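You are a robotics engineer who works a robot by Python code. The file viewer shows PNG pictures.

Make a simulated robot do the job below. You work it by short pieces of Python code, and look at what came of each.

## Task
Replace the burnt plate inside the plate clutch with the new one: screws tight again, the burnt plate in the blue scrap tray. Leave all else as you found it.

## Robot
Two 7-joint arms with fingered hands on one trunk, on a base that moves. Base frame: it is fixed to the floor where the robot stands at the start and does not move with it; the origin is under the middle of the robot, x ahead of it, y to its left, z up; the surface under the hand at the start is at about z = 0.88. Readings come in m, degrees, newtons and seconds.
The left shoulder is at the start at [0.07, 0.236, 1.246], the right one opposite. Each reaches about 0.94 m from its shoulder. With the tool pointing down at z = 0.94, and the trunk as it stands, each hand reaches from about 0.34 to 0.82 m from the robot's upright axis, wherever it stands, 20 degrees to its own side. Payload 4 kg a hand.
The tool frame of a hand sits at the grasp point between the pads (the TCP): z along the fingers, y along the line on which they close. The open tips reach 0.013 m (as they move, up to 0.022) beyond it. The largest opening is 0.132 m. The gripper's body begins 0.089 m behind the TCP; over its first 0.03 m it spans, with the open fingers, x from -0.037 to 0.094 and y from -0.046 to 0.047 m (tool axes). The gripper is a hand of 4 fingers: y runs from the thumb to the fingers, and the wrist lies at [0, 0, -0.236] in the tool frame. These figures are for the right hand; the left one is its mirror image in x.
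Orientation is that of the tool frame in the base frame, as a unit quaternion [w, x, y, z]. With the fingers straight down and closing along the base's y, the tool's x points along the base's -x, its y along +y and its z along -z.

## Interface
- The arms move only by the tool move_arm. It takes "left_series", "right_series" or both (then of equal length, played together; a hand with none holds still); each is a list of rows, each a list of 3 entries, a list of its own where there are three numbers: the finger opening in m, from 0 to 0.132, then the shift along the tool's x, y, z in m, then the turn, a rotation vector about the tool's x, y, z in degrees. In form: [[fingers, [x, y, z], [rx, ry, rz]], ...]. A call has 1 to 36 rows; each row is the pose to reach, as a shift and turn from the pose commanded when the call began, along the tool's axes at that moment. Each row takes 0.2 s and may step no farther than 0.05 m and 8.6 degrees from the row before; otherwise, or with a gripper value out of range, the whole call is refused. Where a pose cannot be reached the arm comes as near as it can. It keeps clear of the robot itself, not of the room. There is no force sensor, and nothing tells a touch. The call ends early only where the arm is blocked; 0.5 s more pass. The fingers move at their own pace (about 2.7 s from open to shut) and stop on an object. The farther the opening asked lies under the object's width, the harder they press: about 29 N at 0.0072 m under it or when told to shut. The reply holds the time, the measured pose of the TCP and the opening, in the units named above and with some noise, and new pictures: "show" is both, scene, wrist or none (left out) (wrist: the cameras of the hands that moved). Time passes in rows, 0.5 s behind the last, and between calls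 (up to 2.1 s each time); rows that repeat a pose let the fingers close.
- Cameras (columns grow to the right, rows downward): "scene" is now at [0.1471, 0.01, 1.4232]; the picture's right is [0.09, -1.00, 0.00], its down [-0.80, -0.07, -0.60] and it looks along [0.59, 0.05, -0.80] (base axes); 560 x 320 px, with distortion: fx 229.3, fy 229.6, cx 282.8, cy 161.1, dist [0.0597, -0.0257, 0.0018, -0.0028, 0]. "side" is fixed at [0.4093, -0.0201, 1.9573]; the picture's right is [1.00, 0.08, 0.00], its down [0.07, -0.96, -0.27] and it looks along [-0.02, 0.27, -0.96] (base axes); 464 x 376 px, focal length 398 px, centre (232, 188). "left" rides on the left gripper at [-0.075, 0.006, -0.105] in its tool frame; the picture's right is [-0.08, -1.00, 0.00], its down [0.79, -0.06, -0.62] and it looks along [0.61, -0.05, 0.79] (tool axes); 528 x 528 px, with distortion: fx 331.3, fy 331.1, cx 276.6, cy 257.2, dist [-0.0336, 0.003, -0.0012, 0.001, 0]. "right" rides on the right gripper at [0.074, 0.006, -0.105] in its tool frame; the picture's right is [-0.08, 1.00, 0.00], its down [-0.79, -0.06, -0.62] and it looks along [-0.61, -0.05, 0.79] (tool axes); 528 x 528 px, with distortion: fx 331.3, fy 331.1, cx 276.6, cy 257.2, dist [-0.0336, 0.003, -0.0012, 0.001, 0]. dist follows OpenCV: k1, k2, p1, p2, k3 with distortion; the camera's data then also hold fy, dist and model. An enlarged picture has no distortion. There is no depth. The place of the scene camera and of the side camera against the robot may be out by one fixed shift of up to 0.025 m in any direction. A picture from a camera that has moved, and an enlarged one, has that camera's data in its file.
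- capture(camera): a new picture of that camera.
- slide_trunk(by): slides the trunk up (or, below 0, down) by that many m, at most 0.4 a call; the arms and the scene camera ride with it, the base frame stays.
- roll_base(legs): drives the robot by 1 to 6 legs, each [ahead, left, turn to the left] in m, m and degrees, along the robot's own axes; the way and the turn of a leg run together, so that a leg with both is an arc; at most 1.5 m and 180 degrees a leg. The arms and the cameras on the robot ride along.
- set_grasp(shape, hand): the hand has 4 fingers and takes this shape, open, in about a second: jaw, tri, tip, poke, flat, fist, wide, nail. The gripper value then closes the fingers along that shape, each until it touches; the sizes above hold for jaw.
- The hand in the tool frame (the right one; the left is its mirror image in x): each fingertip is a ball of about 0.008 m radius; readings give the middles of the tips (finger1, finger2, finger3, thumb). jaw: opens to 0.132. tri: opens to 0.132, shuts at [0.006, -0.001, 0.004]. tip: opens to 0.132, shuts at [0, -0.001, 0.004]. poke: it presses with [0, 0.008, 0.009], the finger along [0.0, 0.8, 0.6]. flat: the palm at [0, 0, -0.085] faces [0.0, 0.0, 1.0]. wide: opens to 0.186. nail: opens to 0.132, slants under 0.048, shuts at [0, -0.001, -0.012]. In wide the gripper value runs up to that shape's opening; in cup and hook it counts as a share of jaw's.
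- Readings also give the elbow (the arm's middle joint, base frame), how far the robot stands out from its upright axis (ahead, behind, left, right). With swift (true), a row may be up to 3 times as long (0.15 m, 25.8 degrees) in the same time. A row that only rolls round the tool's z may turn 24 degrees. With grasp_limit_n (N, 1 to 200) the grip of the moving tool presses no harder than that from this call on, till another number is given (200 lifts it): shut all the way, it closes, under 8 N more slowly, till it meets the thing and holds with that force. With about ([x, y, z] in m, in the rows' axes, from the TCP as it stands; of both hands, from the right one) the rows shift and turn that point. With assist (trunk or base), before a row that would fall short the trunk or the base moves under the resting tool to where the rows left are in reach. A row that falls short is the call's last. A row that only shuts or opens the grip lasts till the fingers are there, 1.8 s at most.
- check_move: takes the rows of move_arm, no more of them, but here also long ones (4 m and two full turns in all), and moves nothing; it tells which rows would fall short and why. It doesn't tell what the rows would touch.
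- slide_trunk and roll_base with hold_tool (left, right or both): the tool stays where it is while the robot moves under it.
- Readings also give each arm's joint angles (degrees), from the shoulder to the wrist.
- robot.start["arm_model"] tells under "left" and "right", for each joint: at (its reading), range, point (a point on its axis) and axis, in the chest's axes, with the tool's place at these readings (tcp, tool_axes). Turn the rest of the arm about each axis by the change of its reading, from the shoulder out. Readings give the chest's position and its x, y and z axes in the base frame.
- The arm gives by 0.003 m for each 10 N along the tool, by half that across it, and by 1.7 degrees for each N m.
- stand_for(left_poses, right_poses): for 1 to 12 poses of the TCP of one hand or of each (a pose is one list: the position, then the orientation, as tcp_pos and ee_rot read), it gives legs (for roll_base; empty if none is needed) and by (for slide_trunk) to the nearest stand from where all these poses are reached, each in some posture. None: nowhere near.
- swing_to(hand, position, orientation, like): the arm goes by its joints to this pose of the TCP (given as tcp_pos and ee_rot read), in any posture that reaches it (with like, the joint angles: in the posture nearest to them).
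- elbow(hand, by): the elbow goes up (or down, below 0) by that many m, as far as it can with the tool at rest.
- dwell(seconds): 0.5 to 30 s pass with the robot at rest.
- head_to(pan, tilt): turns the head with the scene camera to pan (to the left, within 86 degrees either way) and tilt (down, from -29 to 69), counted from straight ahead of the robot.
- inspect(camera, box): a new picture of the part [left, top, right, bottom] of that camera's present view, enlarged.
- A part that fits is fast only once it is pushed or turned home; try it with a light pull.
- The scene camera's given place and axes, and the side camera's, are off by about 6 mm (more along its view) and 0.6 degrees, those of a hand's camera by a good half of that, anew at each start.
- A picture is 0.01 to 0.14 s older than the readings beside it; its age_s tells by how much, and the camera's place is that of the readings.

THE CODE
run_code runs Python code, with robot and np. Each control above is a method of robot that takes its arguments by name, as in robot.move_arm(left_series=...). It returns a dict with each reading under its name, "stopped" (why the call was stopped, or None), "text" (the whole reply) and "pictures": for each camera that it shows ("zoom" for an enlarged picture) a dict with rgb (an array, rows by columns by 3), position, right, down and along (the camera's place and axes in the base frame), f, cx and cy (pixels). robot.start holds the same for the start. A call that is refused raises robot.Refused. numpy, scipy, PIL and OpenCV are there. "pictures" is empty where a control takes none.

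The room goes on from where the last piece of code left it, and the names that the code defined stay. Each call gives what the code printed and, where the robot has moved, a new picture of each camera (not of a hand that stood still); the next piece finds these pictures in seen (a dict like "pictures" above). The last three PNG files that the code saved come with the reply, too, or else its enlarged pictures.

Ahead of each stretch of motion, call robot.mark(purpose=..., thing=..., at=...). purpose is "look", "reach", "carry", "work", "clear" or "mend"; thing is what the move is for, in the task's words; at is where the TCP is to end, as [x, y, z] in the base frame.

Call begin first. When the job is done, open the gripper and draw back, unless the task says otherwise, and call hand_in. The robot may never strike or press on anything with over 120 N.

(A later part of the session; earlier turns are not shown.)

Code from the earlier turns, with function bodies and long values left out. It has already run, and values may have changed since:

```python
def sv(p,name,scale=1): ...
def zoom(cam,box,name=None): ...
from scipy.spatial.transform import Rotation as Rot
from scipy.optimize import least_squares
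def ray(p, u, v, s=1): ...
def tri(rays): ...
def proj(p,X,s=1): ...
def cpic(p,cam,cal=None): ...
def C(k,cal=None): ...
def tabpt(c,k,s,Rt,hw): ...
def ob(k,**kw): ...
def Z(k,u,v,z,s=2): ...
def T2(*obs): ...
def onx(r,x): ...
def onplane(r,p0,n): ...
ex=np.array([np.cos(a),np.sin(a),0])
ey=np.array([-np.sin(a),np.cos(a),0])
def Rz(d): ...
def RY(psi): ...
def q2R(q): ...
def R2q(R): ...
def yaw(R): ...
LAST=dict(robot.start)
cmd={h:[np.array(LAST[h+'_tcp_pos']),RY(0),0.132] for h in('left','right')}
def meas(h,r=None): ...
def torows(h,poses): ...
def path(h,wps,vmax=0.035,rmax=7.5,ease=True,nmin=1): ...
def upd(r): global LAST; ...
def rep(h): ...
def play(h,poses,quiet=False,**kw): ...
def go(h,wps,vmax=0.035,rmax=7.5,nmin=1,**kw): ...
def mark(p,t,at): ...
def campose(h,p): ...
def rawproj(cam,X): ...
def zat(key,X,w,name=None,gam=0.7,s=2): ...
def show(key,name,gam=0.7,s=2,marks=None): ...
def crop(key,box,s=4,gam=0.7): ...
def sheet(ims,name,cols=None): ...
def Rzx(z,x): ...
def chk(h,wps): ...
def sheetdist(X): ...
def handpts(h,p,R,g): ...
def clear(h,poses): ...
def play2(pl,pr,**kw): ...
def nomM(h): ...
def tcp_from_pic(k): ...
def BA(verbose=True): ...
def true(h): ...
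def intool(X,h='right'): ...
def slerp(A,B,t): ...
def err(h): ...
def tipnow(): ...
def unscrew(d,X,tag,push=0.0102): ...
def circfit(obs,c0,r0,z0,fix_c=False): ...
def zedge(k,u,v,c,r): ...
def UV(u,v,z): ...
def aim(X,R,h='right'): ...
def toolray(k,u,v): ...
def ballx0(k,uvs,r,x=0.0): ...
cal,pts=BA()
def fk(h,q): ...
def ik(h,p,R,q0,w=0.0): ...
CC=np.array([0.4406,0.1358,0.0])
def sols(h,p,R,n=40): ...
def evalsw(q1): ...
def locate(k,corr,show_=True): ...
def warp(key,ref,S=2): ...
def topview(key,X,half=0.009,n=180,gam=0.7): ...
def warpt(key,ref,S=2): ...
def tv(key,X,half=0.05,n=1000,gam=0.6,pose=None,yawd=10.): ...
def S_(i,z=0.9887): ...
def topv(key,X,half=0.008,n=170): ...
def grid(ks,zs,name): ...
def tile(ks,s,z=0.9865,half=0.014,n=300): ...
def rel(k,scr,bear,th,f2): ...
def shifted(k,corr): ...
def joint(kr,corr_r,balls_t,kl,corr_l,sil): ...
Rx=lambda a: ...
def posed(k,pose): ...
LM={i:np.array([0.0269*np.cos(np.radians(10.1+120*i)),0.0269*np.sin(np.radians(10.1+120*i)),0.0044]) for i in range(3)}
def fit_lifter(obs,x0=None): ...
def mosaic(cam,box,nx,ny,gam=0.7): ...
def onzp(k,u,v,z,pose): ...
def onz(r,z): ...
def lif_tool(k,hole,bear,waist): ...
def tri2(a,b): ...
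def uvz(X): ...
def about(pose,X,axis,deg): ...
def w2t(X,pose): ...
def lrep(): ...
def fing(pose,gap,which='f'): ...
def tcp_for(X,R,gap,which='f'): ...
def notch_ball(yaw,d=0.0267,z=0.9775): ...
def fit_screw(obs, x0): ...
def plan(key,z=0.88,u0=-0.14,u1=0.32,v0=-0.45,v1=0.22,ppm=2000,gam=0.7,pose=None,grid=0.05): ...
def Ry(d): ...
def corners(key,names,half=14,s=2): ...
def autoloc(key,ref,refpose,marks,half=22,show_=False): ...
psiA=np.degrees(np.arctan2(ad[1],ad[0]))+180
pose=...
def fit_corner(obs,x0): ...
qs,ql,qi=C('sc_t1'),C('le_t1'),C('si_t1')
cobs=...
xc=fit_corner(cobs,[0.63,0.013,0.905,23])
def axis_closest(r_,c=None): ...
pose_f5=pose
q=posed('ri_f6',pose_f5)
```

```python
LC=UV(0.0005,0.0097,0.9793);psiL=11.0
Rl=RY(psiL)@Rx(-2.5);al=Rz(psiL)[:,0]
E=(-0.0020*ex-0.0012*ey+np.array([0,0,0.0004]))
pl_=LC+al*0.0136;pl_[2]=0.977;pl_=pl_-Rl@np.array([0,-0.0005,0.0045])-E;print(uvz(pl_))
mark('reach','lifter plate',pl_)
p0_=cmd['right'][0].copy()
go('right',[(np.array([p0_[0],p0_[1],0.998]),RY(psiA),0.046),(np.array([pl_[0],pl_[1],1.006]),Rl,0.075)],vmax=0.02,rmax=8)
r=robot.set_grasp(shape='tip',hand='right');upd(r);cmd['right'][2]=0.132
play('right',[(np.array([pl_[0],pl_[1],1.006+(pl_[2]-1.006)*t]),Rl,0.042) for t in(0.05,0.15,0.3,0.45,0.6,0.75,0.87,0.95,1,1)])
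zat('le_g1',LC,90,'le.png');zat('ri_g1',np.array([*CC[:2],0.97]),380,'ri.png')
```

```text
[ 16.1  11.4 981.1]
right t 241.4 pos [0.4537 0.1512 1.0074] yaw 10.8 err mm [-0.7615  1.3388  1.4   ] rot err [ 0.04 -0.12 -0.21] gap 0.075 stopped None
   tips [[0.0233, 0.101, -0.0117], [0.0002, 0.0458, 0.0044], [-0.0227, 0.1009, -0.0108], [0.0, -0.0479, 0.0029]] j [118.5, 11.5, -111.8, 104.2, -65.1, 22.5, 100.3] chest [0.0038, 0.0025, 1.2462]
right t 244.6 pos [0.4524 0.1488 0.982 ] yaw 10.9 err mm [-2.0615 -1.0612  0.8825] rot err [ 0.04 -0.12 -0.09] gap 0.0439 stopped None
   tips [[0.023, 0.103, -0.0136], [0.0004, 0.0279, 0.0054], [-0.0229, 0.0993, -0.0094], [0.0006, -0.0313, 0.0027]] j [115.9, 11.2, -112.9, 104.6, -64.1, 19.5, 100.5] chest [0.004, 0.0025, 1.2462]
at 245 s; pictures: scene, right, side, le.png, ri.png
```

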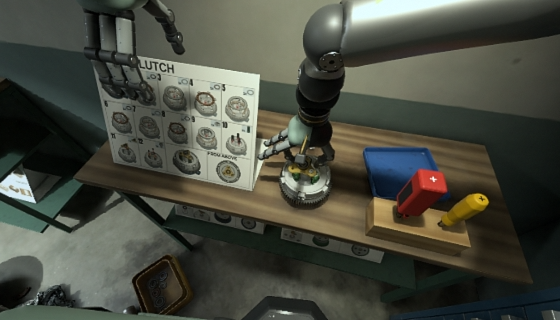

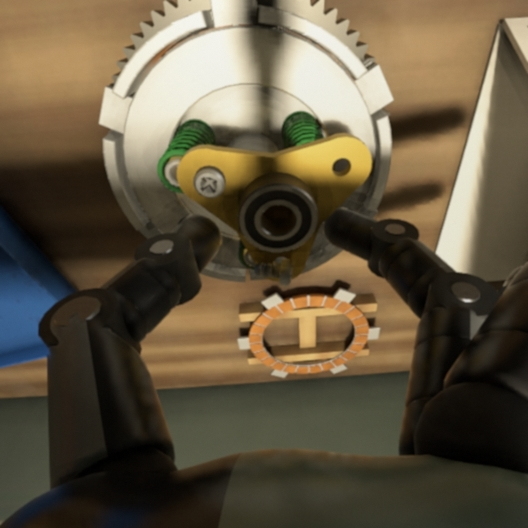

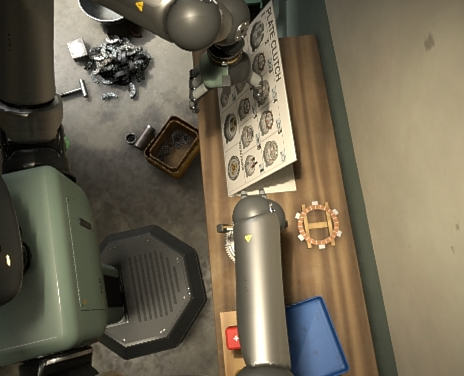

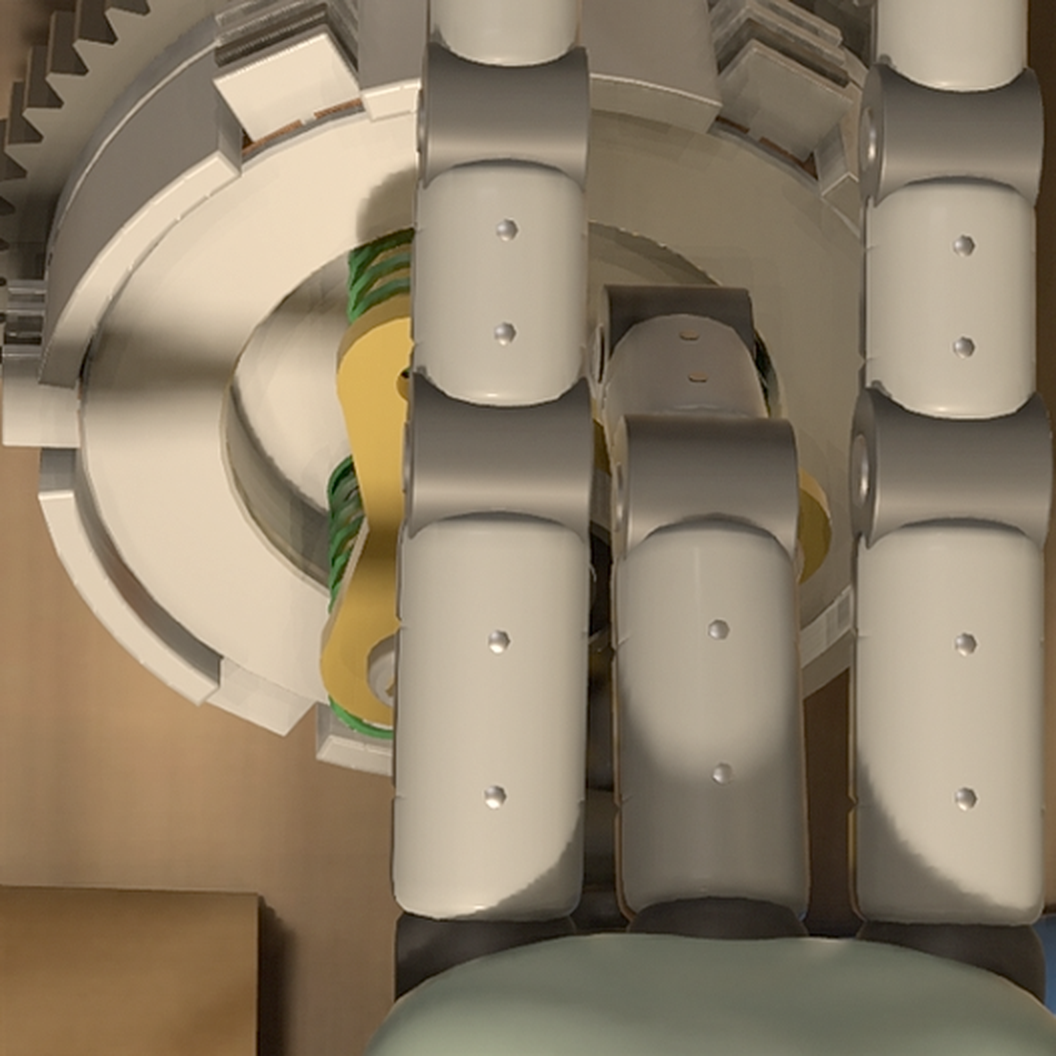

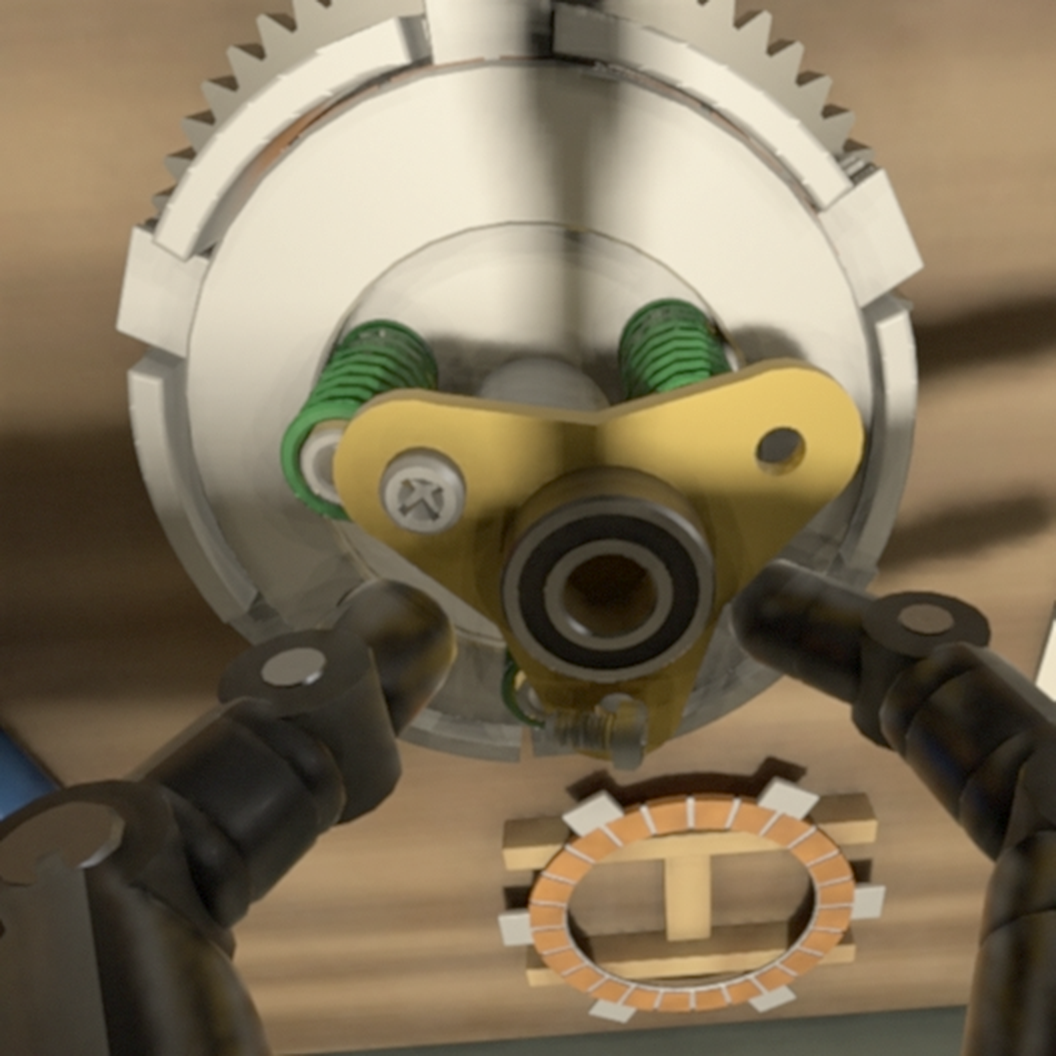

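```python
pose=locate('ri_g1',[(pts['T2m'],923,266),(pts['T2p'],883,168),(pts['T4m'],133,227),(pts['T4p'],117,328)])
print(uvz(pose[0]),uvz(cmd['right'][0]));print('err',uvz(CC+pose[0]-cmd['right'][0]))
qr=posed('ri_g1',pose)
print(uvz(onz(ray(qr,608,593,2),0.9893)),uvz(onz(ray(qr,780,450,2),0.9793)),uvz(onz(ray(qr,421,497,2),0.9837)))
obs=[(qr,'b',608,593,1),(qr,'h1',780,450,1),(qr,2,421,497,1)]
pL,QL=fit_lifter(obs,np.array([*LC,0,0,0]));lrep()
fb=ballx0('ri_g1',[(733,620),(750,580),(755,655),(790,562)],0.0082);tb=ballx0('ri_g1',[(456,645),(440,605),(390,580),(350,598)],0.0093);print(fb*1000,tb*1000)
for t in list(LAST['right_fingertips'][1::2])+[[0,*fb],[0,*tb]]:
    X_=pose[0]+pose[1]@np.array(t);print(uvz(X_),np.round(Rz(psiL).T@(X_-LC)*1000,1))
```

```text
locate: shift mm [ 0.8294 -0.1801  0.8857] yaw 0.09 res [-0.1  0.3 -0.1 -0.3  0.4 -0.7 -0.3  0.8]
[ 13.3  10.  981.5] [ 16.1  11.4 981.1]
err [-2.8 -1.4  0.4]
[  0.3   9.8 989.3] [-13.   33.1 979.3] [-12.1 -12.8 983.7]
res [ 0.  0.  0. -0.  0. -0.]
[  1.4  10.8 975.5] [4.4946 8.509  3.495 ] tilt 9.621633732362326 normal uv 0.13506140438862527 -0.09846085502716913
h0 [ 28.   12.6 972. ]
h1 [-13.2  33.  979.7]
h2 [-10.7 -13.3 974.7]
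b [  2.7   9.8 985.4]
[26.3945  3.7155] [-32.715    2.6633]
[ 12.5  38.1 977.3] [12.5 28.2 -2. ]
[ 13.3 -21.1 977.4] [ 12.2 -31.1  -1.9]
[ 12.9  36.5 978.9] [12.9 26.6 -0.4]
[ 13.9 -22.5 977.3] [ 12.8 -32.5  -2. ]
at 245 s; pictures: none, as the robot has not moved
```

```python
t6=cmd['right'][0]+Rz(psiL)@np.array([0.0009,0.0015,-0.0006])
play('right',[(t6,Rl,0.042),(t6,Rl,0.016),(t6,Rl,0.016),(t6,Rl,0.016),(t6,Rl,0.016)],grasp_limit_n=6)
zat('ri_g2',np.array([*CC[:2],0.97]),380,'ri.png')
```

```text
right t 246.5 pos [0.4535 0.1513 0.9808] yaw 10.9 err mm [-1.5588 -0.2054  0.2825] rot err [ 0.04 -0.12 -0.09] gap 0.0265 stopped None
   tips [[0.0235, 0.0835, 0.001], [-0.0003, 0.0204, 0.0048], [-0.0223, 0.0892, -0.0016], [-0.0008, -0.0222, 0.0026]] j [115.7, 11.0, -112.9, 104.3, -64.0, 19.5, 100.3] chest [0.004, 0.0025, 1.2462]
at 246 s; pictures: scene, right, side, ri.png
```

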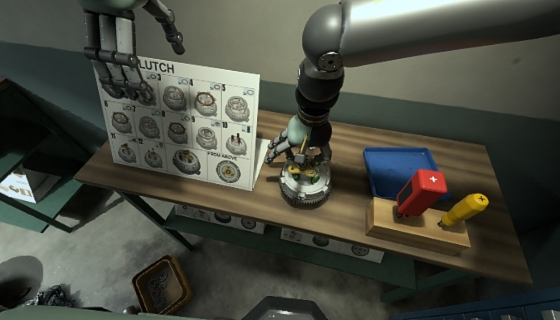

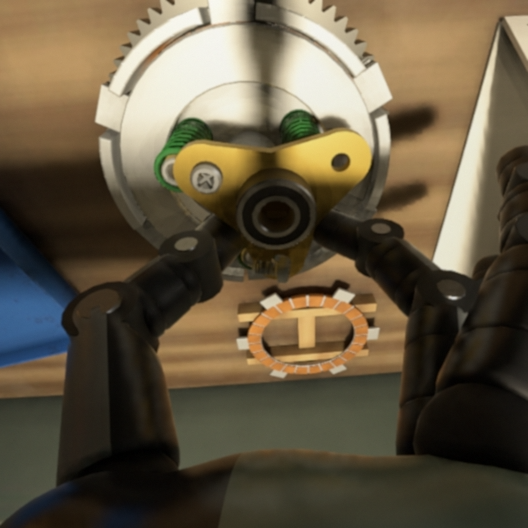

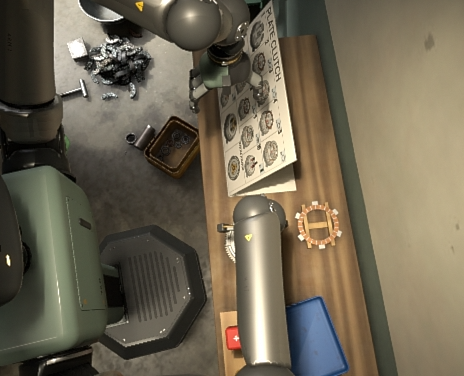

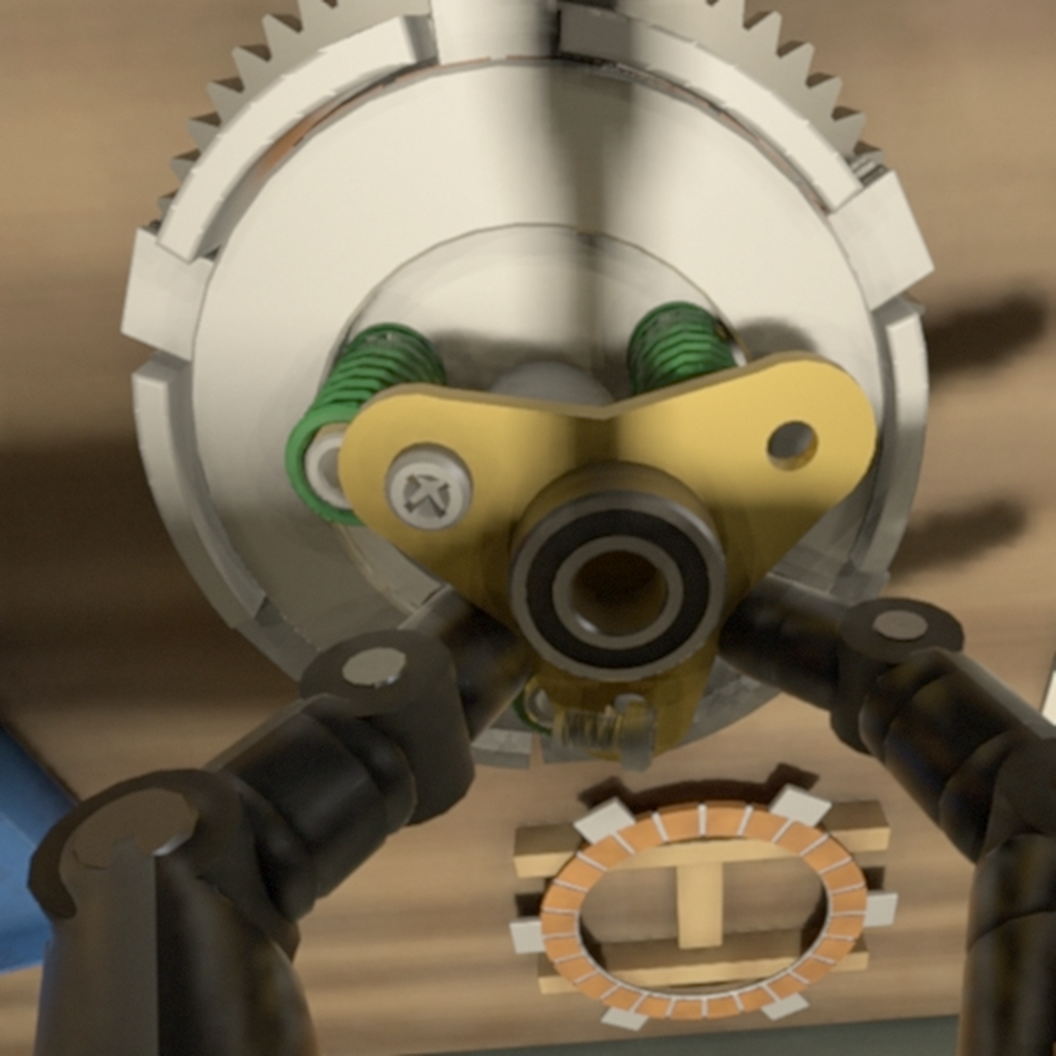

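```python
mark('carry','lifter plate: to the corner of the tray',[0.627,0.011,0.91])
play('right',[(t6+[0,0,dz],Rl,0.016) for dz in(0.002,0.006,0.012,0.019,0.024)])
zat('ri_g3',np.array([*CC[:2],0.99]),380,'ri.png');zat('sc_g3',np.array([*CC[:2],1.0]),70,'sc.png')
```

```text
right t 248.0 pos [0.4531 0.1517 1.0042] yaw 10.9 err mm [-1.9588  0.1946 -0.3175] rot err [ 0.04 -0.12 -0.09] gap 0.0205 stopped None
   tips [[0.0231, 0.0784, 0.003], [0.0002, 0.0102, 0.0029], [-0.0236, 0.0874, -0.001], [-0.0005, -0.016, 0.0018]] j [117.8, 11.5, -111.2, 104.2, -65.7, 22.0, 100.1] chest [0.0039, 0.0024, 1.2462]
at 248 s; pictures: scene, right, side, ri.png, sc.png
```

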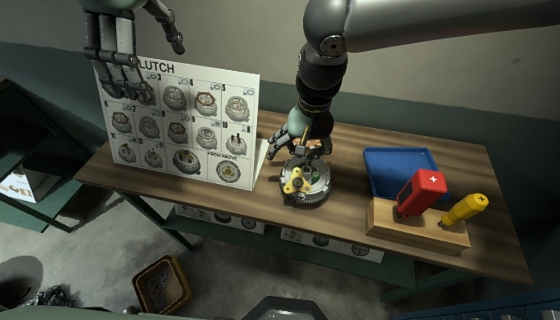

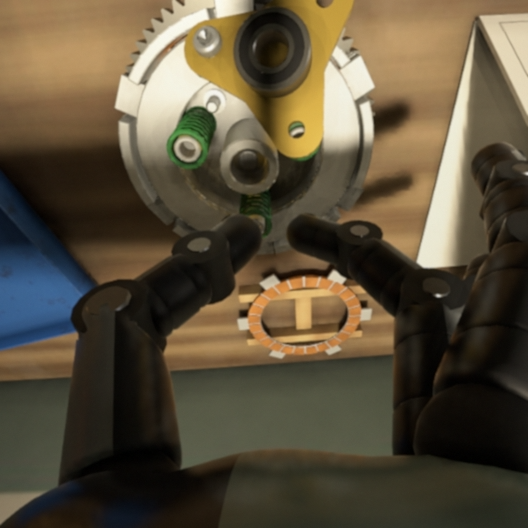

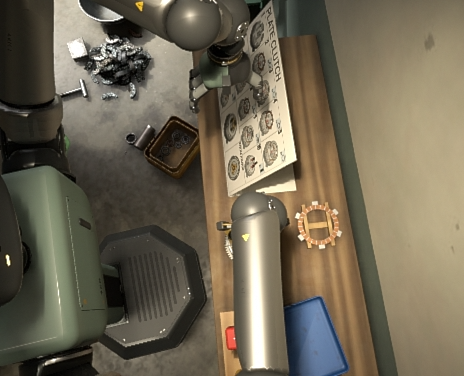

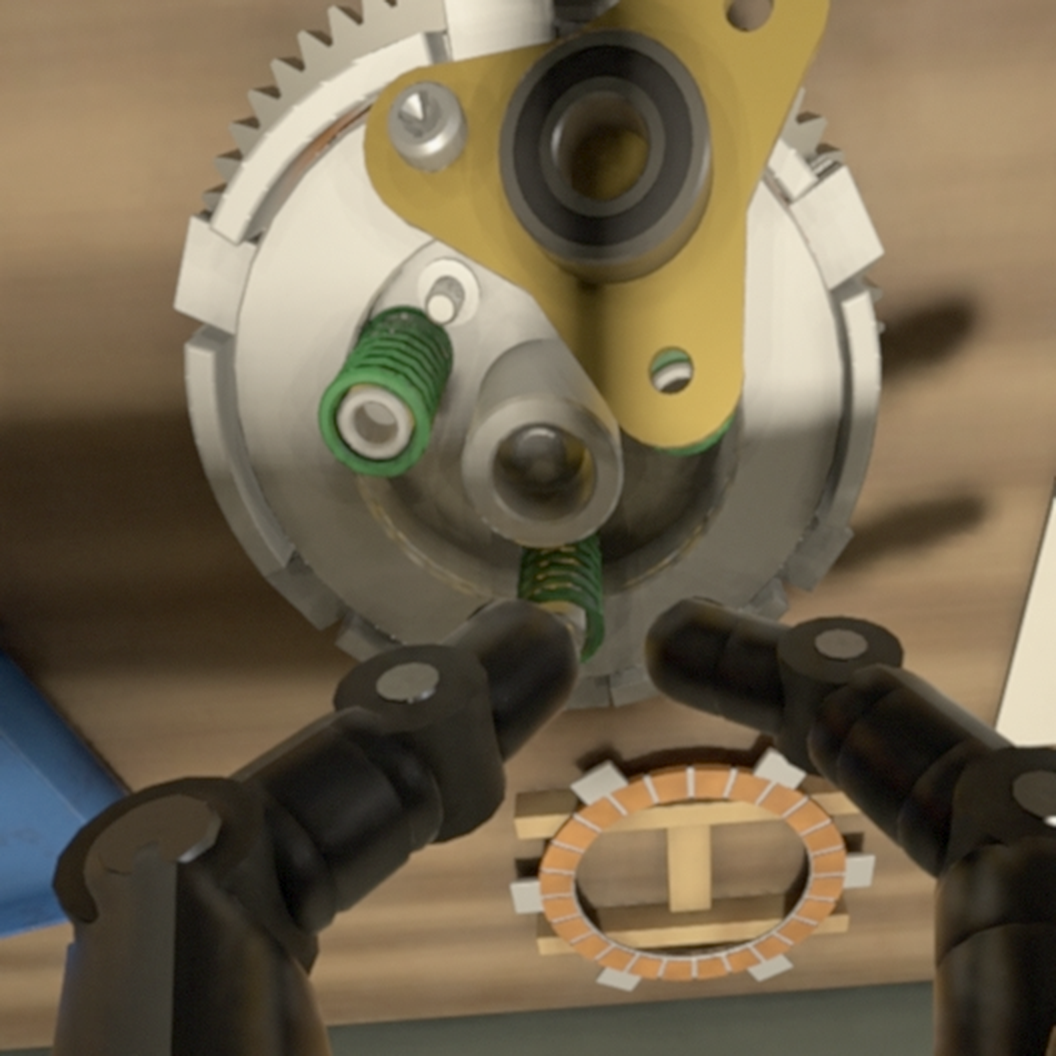

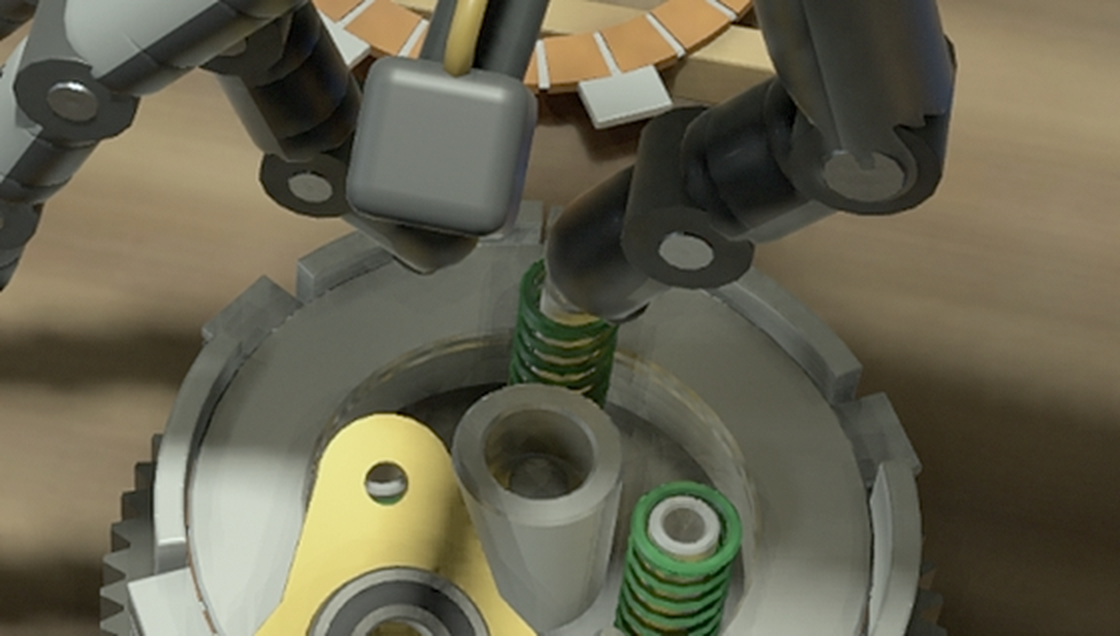

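```python
X=UV(-0.035,0.005,0.965)
zat('ri_g4',X,260,'ri.png');zat('sc_g4',X,70,'sc.png');zat('le_g4',X,130,'le.png')
```

```text
at 248 s; pictures: ri.png, sc.png, le.png
```

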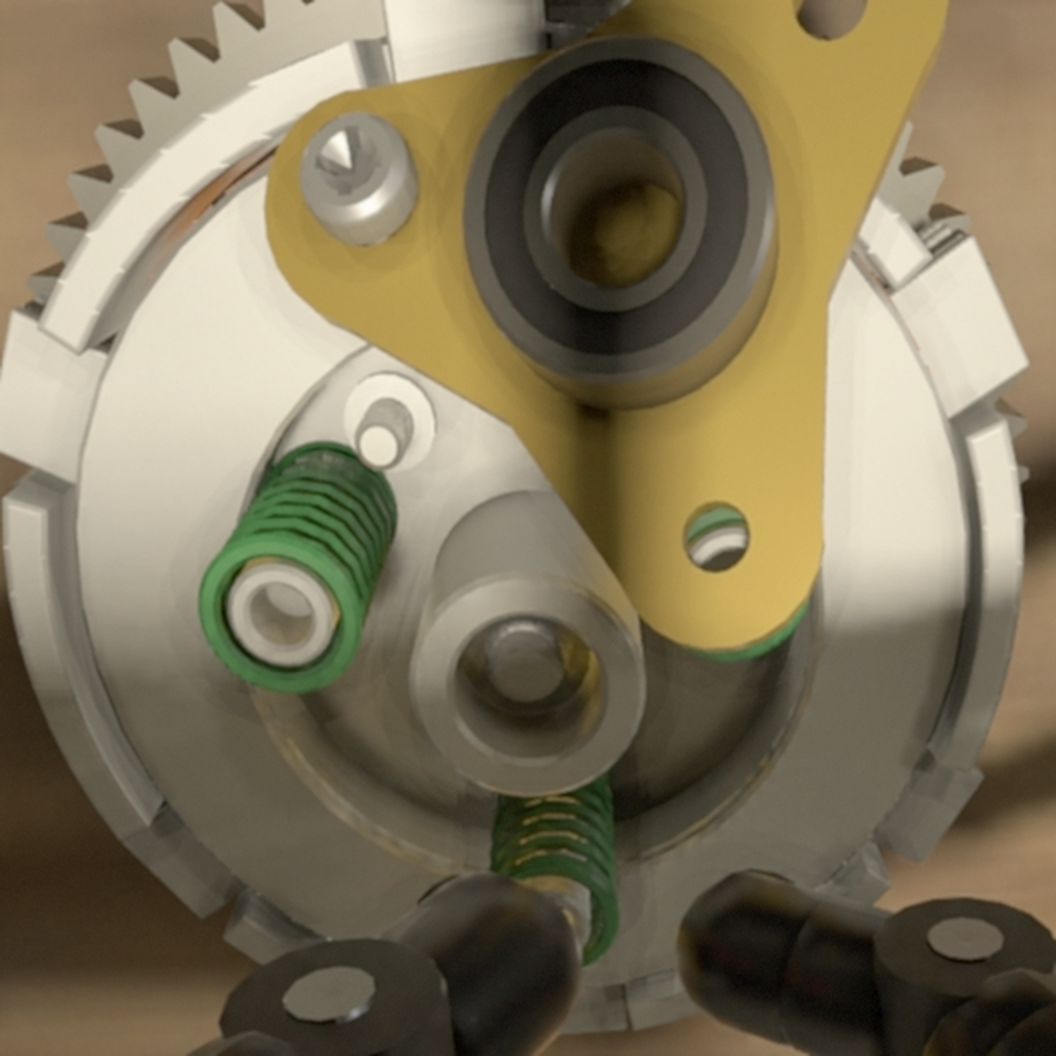

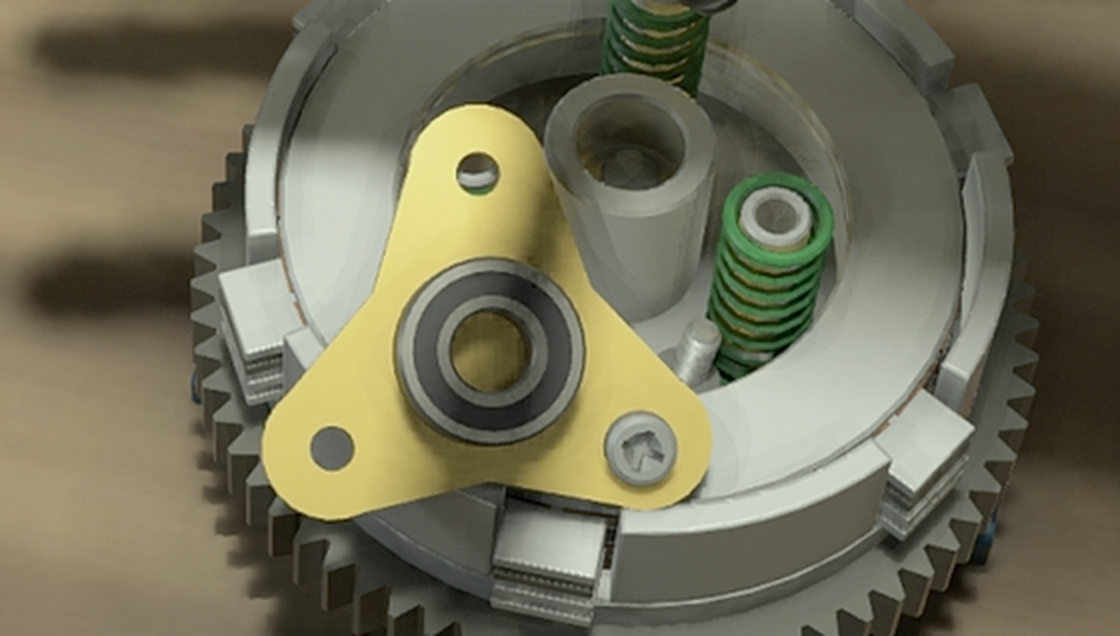

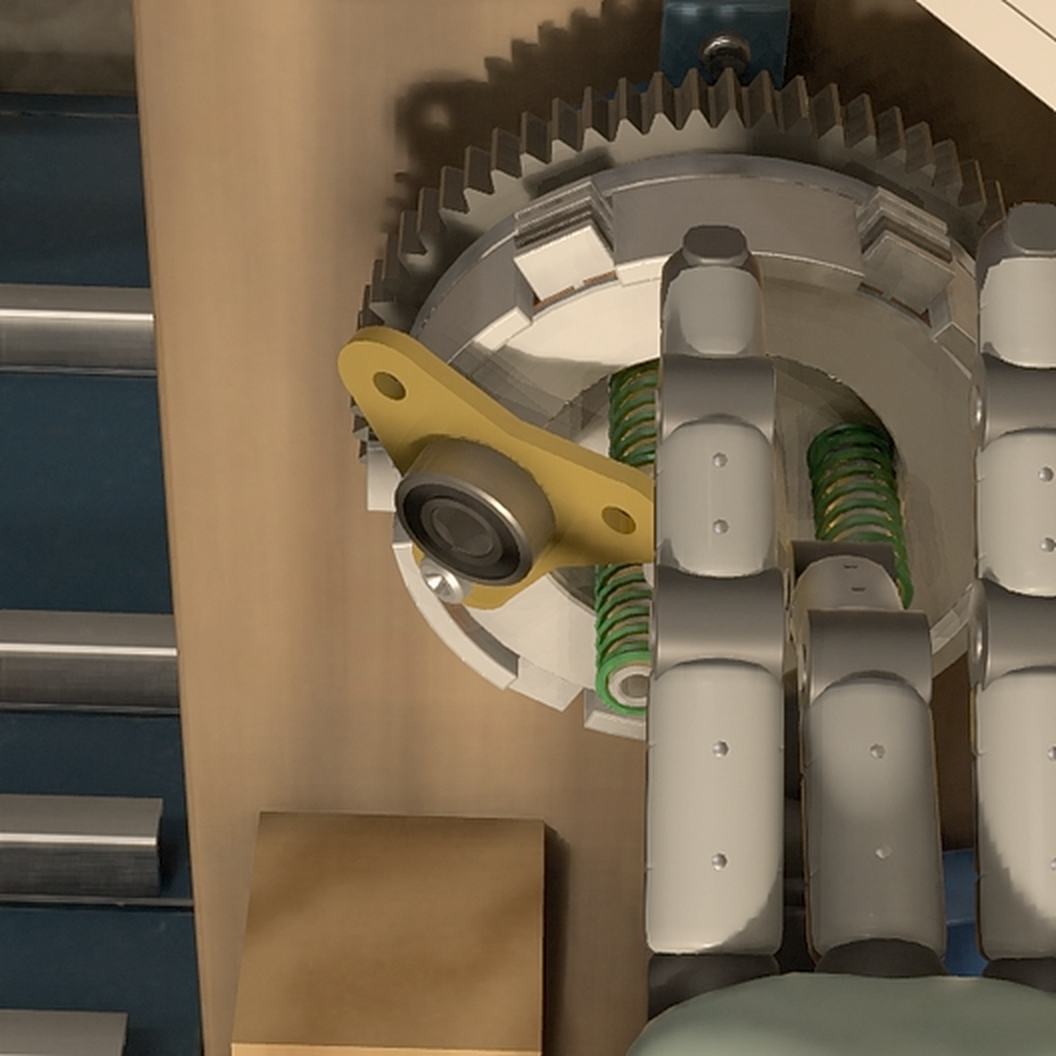

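```python
pose=locate('ri_g4',[(pts['T2m'],1028,364),(pts['T2p'],971,236),(pts['T4m'],10,312),(S_(2,0.9753),281,611),(pts['T1m'],918,861),(pts['T1p'],984,773)])
print(uvz(pose[0]),uvz(cmd['right'][0]));print('err',uvz(CC+pose[0]-cmd['right'][0]))
qr=posed('ri_g4',pose);qs=C('sc_g4');ql=C('le_g4')
print('scene post2',uvz(onz(ray(qs,776,216,2),0.9753)),'left',uvz(onz(ray(ql,636,684,2),0.9753)))
obs=[(qr,'b',614,207,1),(qr,'h0',717,537,1),(qr,2,346,160,.5),(qs,'b',490,352,1),(qs,'h0',477,173,1),(qs,'h1',332,448,1),(qs,2,641,452,.5),(ql,'b',458,527,1),(ql,'h0',619,520,1),(ql,'h1',389,385,1)]
pL,QL=fit_lifter(obs,np.array([*UV(-0.04,0.018,0.968),0,-0.4,0]));lrep()
print('screw tip',[(uvz(X_),e) for X_,e in[tri2(ray(qr,380,446,2),ray(qs,704,331,2))]],'head',uvz(onz(ray(qr,390,417,2),0.938)))
```

```text
locate: shift mm [ 0.2722 -0.4391 -0.5019] yaw -0.0 res [-1.9 -0.6 -0.8 -1.9 -0.6 -1.9  3.1  1.8  2.2  1.2 -2.3  2. ]
[  13.9   11.6 1004.5] [  17.    13.  1004.5]
err [-3.  -1.3  0. ]
scene post2 [-15.7 -23.7 975.3] left [-14.1 -23.7 975.3]
res [  0.3  -7.5  -4.7 -10.4   1.7   5.1   4.1  -9.3   4.8  -3.9   1.1  -9.2   3.   -9.    3.   -1.1   0.3  -8.5  -1.2  -4.5]
[-43.   15.  965.9] [ 11.0836 -25.1538  14.9675] tilt 27.407537815187226 normal uv -0.4285511863725558 -0.1680334367966958
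h0 [-19.8  21.  978.2]
h1 [-61.   34.3 960.8]
h2 [-48.1 -10.4 958.6]
b [-47.2  13.3 974.7]
screw tip [(array([-22.3, -15.5, 948.9]), 0.88)] head [-23.4 -14.6 938. ]
at 248 s; pictures: none, as the robot has not moved
```

```python
def tie(q,corr):
    """shift a camera across its view so that the landmarks fall where they are seen"""
    q=dict(q);p0=np.array(q['position'])
    def f(x):
        r=dict(q);r['position']=p0+x[0]*q['right']+x[1]*q['down'];return np.concatenate([proj(r,X,2)-[u,v] for X,u,v in corr])
    s=least_squares(f,[0,0],x_scale=.001);q['position']=p0+s.x[0]*q['right']+s.x[1]*q['down'];print('tie mm',np.round(s.x*1000,2),np.round(s.fun,1));return q
qs=tie(C('sc_g4'),[(S_(2,0.9753),776,216),(pts['T3m'],496,541),(pts['T3p'],601,560),(pts['T4m'],973,428),(pts['T2m'],218,274)])
ql=tie(C('le_g4'),[(S_(2,0.9753),636,684),(pts['T2m'],595,223),(pts['T2p'],515,258)])
obs=[(qr,'b',614,207,1),(qr,'h0',717,537,1),(qr,2,346,160,.3),(qs,'b',490,352,1),(qs,'h0',477,173,1),(qs,'h1',332,448,1),(qs,2,641,452,.3),(ql,'b',458,527,1),(ql,'h0',619,520,1),(ql,'h1',389,385,1)]
pL,QL=fit_lifter(obs,np.array([*UV(-0.04,0.018,0.968),0,-0.4,0]));lrep()
```

```text
tie mm [-1.36  0.89] [  9.  -18.7  13.4  -4.4   7.9  -2.4 -45.8  43.3  15.8 -18.4]
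tie mm [ 0.26 -0.07] [ 2.5 -1.  -2.6  1.5  0.2 -0.6]
res [  2.1  -8.2  -0.2 -13.1   3.6   4.5  11.9 -12.8  10.4  -8.4   7.5 -13.6   3.4  -6.7   1.9  -4.8  -1.7 -11.6  -3.3  -7.2]
[-42.9  15.5 965.1] [ 12.9405 -25.5661  15.4448] tilt 28.56560593931893 normal uv -0.43429965162130574 -0.20006328846845736
h0 [-19.9  21.5 977.8]
h1 [-61.1  34.7 960.4]
h2 [-47.6  -9.8 957. ]
b [-47.2  13.5 973.9]
at 248 s; pictures: none, as the robot has not moved
```

```python
for k in('T2m','T2p','T3m','T3p','T4m','T4p'): print(k,np.round(proj(C('sc_g4'),pts[k],2)))
qs=tie(C('sc_g4'),[(S_(2,0.9753),776,216),(pts['T3m'],496,541),(pts['T3p'],601,560),(pts['T4p'],973,428),(pts['T2m'],218,274),(pts['T2p'],246,350)])
for n,az in(('n01',70),('n12',190),('n20',310)): LM[n]=Rz(az)@np.array([0.0185,0,0])
obs=[(qr,'b',614,207,1),(qr,'h0',717,537,1),(qr,'n20',514,428,1),(qr,'n01',828,301,1),(qs,'b',490,352,1),(qs,'h0',477,173,1),(qs,'h1',332,448,1),(qs,'n20',593,289,1),(qs,'n01',375,291,1),(qs,'n12',486,483,1),(ql,'b',458,527,1),(ql,'h0',619,520,1),(ql,'h1',389,385,1)]
pL,QL=fit_lifter(obs,np.array([*UV(-0.04,0.018,0.968),0,-0.4,0]));lrep()
for ob in(obs[:4],obs[4:10]):
    p_,Q_=fit_lifter(ob,np.array([*pL,*Rot.from_matrix(QL).as_rotvec()]));print(uvz(p_),np.degrees(Rot.from_matrix(Q_).as_rotvec()))
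```

```text
T2m [225. 261.]
T2p [252. 340.]
T3m [500. 543.]
T3p [600. 564.]
T4m [918. 477.]
T4p [979. 414.]
tie mm [ 0.57 -1.12] [-3.7 -5.4  0.6  8.9 -4.9 11.   1.9 -6.9  3.7 -5.7  2.9 -2.5]
res [ -1.6   3.8  -1.5  -2.   -3.2 -11.6  -5.3 -12.7   2.7  -4.5   0.7  -3.5   0.2  -5.9  -6.5  -5.    1.   -2.1   1.2 -11.4   6.6  -1.8   1.9  -4.7
   4.8  -6.1]
[-41.6  15.  965.6] [ 12.7096 -28.1379  15.9526] tilt 30.77255537916493 normal uv -0.4727458435519417 -0.19564769683816258
h0 [-19.3  21.2 979.3]
h1 [-59.7  34.2 960. ]
h2 [-45.9 -10.3 957.5]
b [-46.4  13.1 974.2]
res [ 1.7  2.3 -0.9 -0.7 -2.1  0.2  1.1 -1.9]
[-40.   15.6 966.8] [ 15.146  -39.9457  15.4006]
res [ 0.1 -0.3  2.7 -0.8 -2.9  1.  -1.9  0.4 -0.1  2.3  2.1 -2.6]
[-48.1  14.  974.8] [  9.0527 -27.4681  14.7076]
at 248 s; pictures: none, as the robot has not moved
```

```python
QL=Rot.from_rotvec(np.radians([12,-27.5,15.5])).as_matrix();pL=UV(-0.0422,0.015,0.9656)
def tri_pose(pL,QL,arm=1,h=-0.002,thumb_clear=0.0035,gap=0.062):
    a=QL@Rz(10+120*arm)[:,0];n=QL[:,2]
    y=Rot.from_rotvec(n*np.radians(1.0)*SGN*9.6).as_matrix()@a
    z=-n;x=np.cross(y,z);R=np.stack([x,y,z],1)@Rx(-0.9)
    th=pL-a*0.0279+n*h-y*thumb_clear
    return th-R@np.array([0,-gap/2-0.0095,0.0037]),R
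for SGN in(1,-1):
    p,R=tri_pose(pL,QL);print(SGN,np.round(R.T@(pL+QL@LM['h1']-p)*1000,1),np.round(R.T@(pL-p)*1000,1))
```

```text
1 [-9.1 17.1  2.6] [-4.7 -9.5  2.2]
-1 [ 9.2 17.   2.6] [ 4.7 -9.5  2.2]
at 248 s; pictures: none, as the robot has not moved
```

```python
SGN=-1
pg,Rg=tri_pose(pL,QL);print(uvz(pg),np.round(Rg,2))
def dcyl(X_,c,R_,z0,z1):
    r=np.linalg.norm((X_-c)[:2])-R_;dz=max(X_[2]-z1,z0-X_[2])
    return np.hypot(max(r,0),max(dz,0))+min(max(r,dz),0)
def dring(X_,c,R0_,R1_,z0,z1):
    rr=np.linalg.norm((X_-c)[:2]);r=max(rr-R1_,R0_-rr);dz=max(X_[2]-z1,z0-X_[2])
    return np.hypot(max(r,0),max(dz,0))+min(max(r,dz),0)
def env(X_):
    d={'hub':dcyl(X_,CC,0.013,0.93,0.968),'wall':dring(X_,CC,0.055,0.060,0.92,0.955),'tabs':dring(X_,CC,0.055,0.065,0.92,0.947),'flange':dring(X_,CC,0.036,0.055,0.92,0.953),'gear':dcyl(X_,CC,0.072,0.88,0.921)}
    for i in range(3): d['sp%d'%i]=dcyl(X_,S_(i),0.0082,0.93,0.9753)
    k=min(d,key=d.get);return k,d[k]
def finger_pts(gap,xs=(0,0.023)):
    out=[]
    for x in xs:
        b=np.array([x,gap/2+0.0075,0.005]);dip=b+[0,0.012,-0.019]
        out+=[('f%d'%(x*1000),b,0.0082),('f%dm'%(x*1000),(b+dip)/2,0.008),('f%dk'%(x*1000),dip,0.012)]
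    b=np.array([0,-gap/2-0.0095,0.004]);dip=b+[0,-0.011,-0.018]
    return out+[('t',b,0.0093),('tm',(b+dip)/2,0.0093),('tk',dip,0.013)]
for g_ in(0.062,0.05):
    print(g_,[(n,*(lambda e:(e[0],round((e[1]-r)*1000,1)))(env(pg+Rg@b))) for n,b,r in finger_pts(g_)])
nL=QL[:,2]
chk('right',[(pg+nL*0.03+[0,0,0.01],Rg,0.062),(pg,Rg,0.062)])
print('sheet',clear('right',[(pg,Rg,0.062),(pg+nL*0.03,Rg,0.062)]))
```

```text
[-45.4  24.8 968.7] [[-0.58 -0.7   0.41]
 [-0.66  0.7   0.27]
 [-0.48 -0.11 -0.87]]
0.062 [('f0', 'tabs', np.float64(16.9)), ('f0m', 'tabs', np.float64(27.8)), ('f0k', 'tabs', np.float64(34.7)), ('f23', 'tabs', np.float64(19.1)), ('f23m', 'tabs', np.float64(28.7)), ('f23k', 'tabs', np.float64(34.9)), ('t', 'hub', np.float64(-0.2)), ('tm', 'sp2', np.float64(-4.0)), ('tk', 'sp2', np.float64(-1.5))]
0.05 [('f0', 'tabs', np.float64(12.6)), ('f0m', 'wall', np.float64(23.6)), ('f0k', 'wall', np.float64(30.1)), ('f23', 'tabs', np.float64(13.9)), ('f23m', 'tabs', np.float64(23.9)), ('f23k', 'tabs', np.float64(30.4)), ('t', 'hub', np.float64(1.9)), ('tm', 'sp2', np.float64(1.3)), ('tk', 'sp2', np.float64(-0.3))]
every row is in reach
right fingertips at the last pose, as now bent (base frame): [[0.311, 0.201, 0.951], [0.383, 0.163, 0.964], [0.336, 0.233, 0.974], [0.404, 0.141, 0.968]]
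sheet 0.08798877902596063
at 248 s; pictures: scene, side
```

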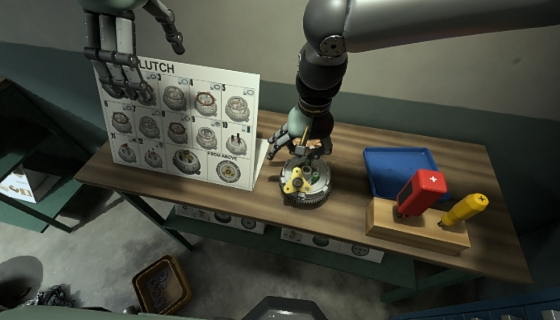

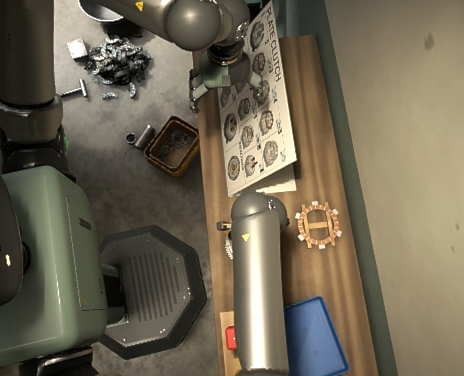

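```python
for k,items in(('ri_g1',[('fDIP',(926,619),0.0095),('tDIP',(294,666),0.0105)]),('ri_c5',[('fDIP',(921,607),0.0095),('tDIP',(161,662),0.0105)]),('ri_d3',[('tDIP',(15,790),0.0105)])):
    for nm,(u,v),xx in items:
        o,d=toolray(k,u,v);T=o+d*(xx-o[0])/d[0];print(k,nm,np.round(T*1000,1))
def thumb_clear(p,R,gap,dip=(-0.011,-0.018)):
    b=np.array([0,-gap/2-0.0095,0.004]);D=b+[0,*dip]
    cap=min((env(p+R@(b+(D-b)*t))[1]-0.0093,env(p+R@(b+(D-b)*t))[0]) for t in np.linspace(0,1,9))
    kn=min(env(p+R@(D+[x,0.0105*np.cos(a),0.0105*np.sin(a)]))[1] for x in(-0.0105,0,0.0105) for a in np.linspace(0,6.28,24))
    return round(cap[0]*1000,1),cap[1],round(kn*1000,1)
for tc in(0.0,0.0015,0.0035):
    p,R=tri_pose(pL,QL,thumb_clear=tc);print(tc,thumb_clear(p,R,0.062))
```

```text
ri_g1 fDIP [  9.5  39.7 -13.1]
ri_g1 tDIP [ 10.5 -39.2 -16.5]
ri_c5 fDIP [  9.5  43.5 -13.2]
ri_c5 tDIP [ 10.5 -38.1 -16.4]
ri_d3 tDIP [ 10.5 -27.6 -15.5]
0.0 (np.float64(-1.0), 'sp2', np.float64(2.4))
0.0015 (np.float64(-2.4), 'sp2', np.float64(2.1))
0.0035 (np.float64(-4.0), 'sp2', np.float64(2.2))
at 248 s; pictures: none, as the robot has not moved
```

```python
for tc in(0.0,0.0015,0.0035):
    p,R=tri_pose(pL,QL,thumb_clear=tc);print(tc,thumb_clear(p,R,0.062,(-0.005,-0.021)),[thumb_clear(p+nL*d,R,0.062,(-0.005,-0.021))[0] for d in(0.004,0.008,0.012)],uvz(p+R@np.array([0,-0.0405,0.004])))
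```

```text
0.0 (np.float64(0.8), 'hub', np.float64(6.8)) [np.float64(3.1), np.float64(4.1), np.float64(5.3)] [-22.5  -4.6 969.3]
0.0015 (np.float64(0.3), 'hub', np.float64(6.1)) [np.float64(1.7), np.float64(2.6), np.float64(4.0)] [-21.7  -5.8 969.5]
0.0035 (np.float64(-1.3), 'sp2', np.float64(5.4)) [np.float64(-0.3), np.float64(0.7), np.float64(2.3)] [-20.6  -7.4 969.8]
at 248 s; pictures: none, as the robot has not moved
```

```python
pg,Rg=tri_pose(pL,QL,thumb_clear=0.0015)
E=(-0.0022*ex-0.0012*ey+np.array([0,0,0.0004]))
mark('mend','lifter plate: grip it at three points',pg)
p0_=cmd['right'][0].copy()
play('right',[(p0_+[0,0,0.006],Rl,0.04),(p0_+[0,0,0.014],Rl,0.06)],grasp_limit_n=200,quiet=True)
r=robot.set_grasp(shape='tri',hand='right');upd(r);cmd['right'][2]=0.132
go('right',[(pg-E+nL*0.035+[0,0,0.012],Rg,0.062),(pg-E+nL*0.018,Rg,0.062)],vmax=0.02,rmax=7.5,nmin=9)
X=pL
zat('ri_h1',X,380,'ri.png');zat('sc_h1',X,70,'sc.png');zat('le_h1',X,130,'le.png')
```

```text
right t 252.4 pos [0.3828 0.1519 0.9843] yaw 44.7 err mm [-1.7289  1.2395  0.6807] rot err [-0.11 -0.14 -0.1 ] gap 0.0626 stopped None
   tips [[0.0231, 0.038, 0.0055], [0.0003, 0.0385, 0.0048], [-0.0235, 0.0981, -0.008], [-0.0003, -0.0418, 0.004]] j [123.8, 0.8, -112.1, 134.2, -64.8, -16.4, 102.7] chest [0.0034, 0.0025, 1.2465]
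at 252 s; pictures: scene, right, side, ri.png, sc.png, le.png
```

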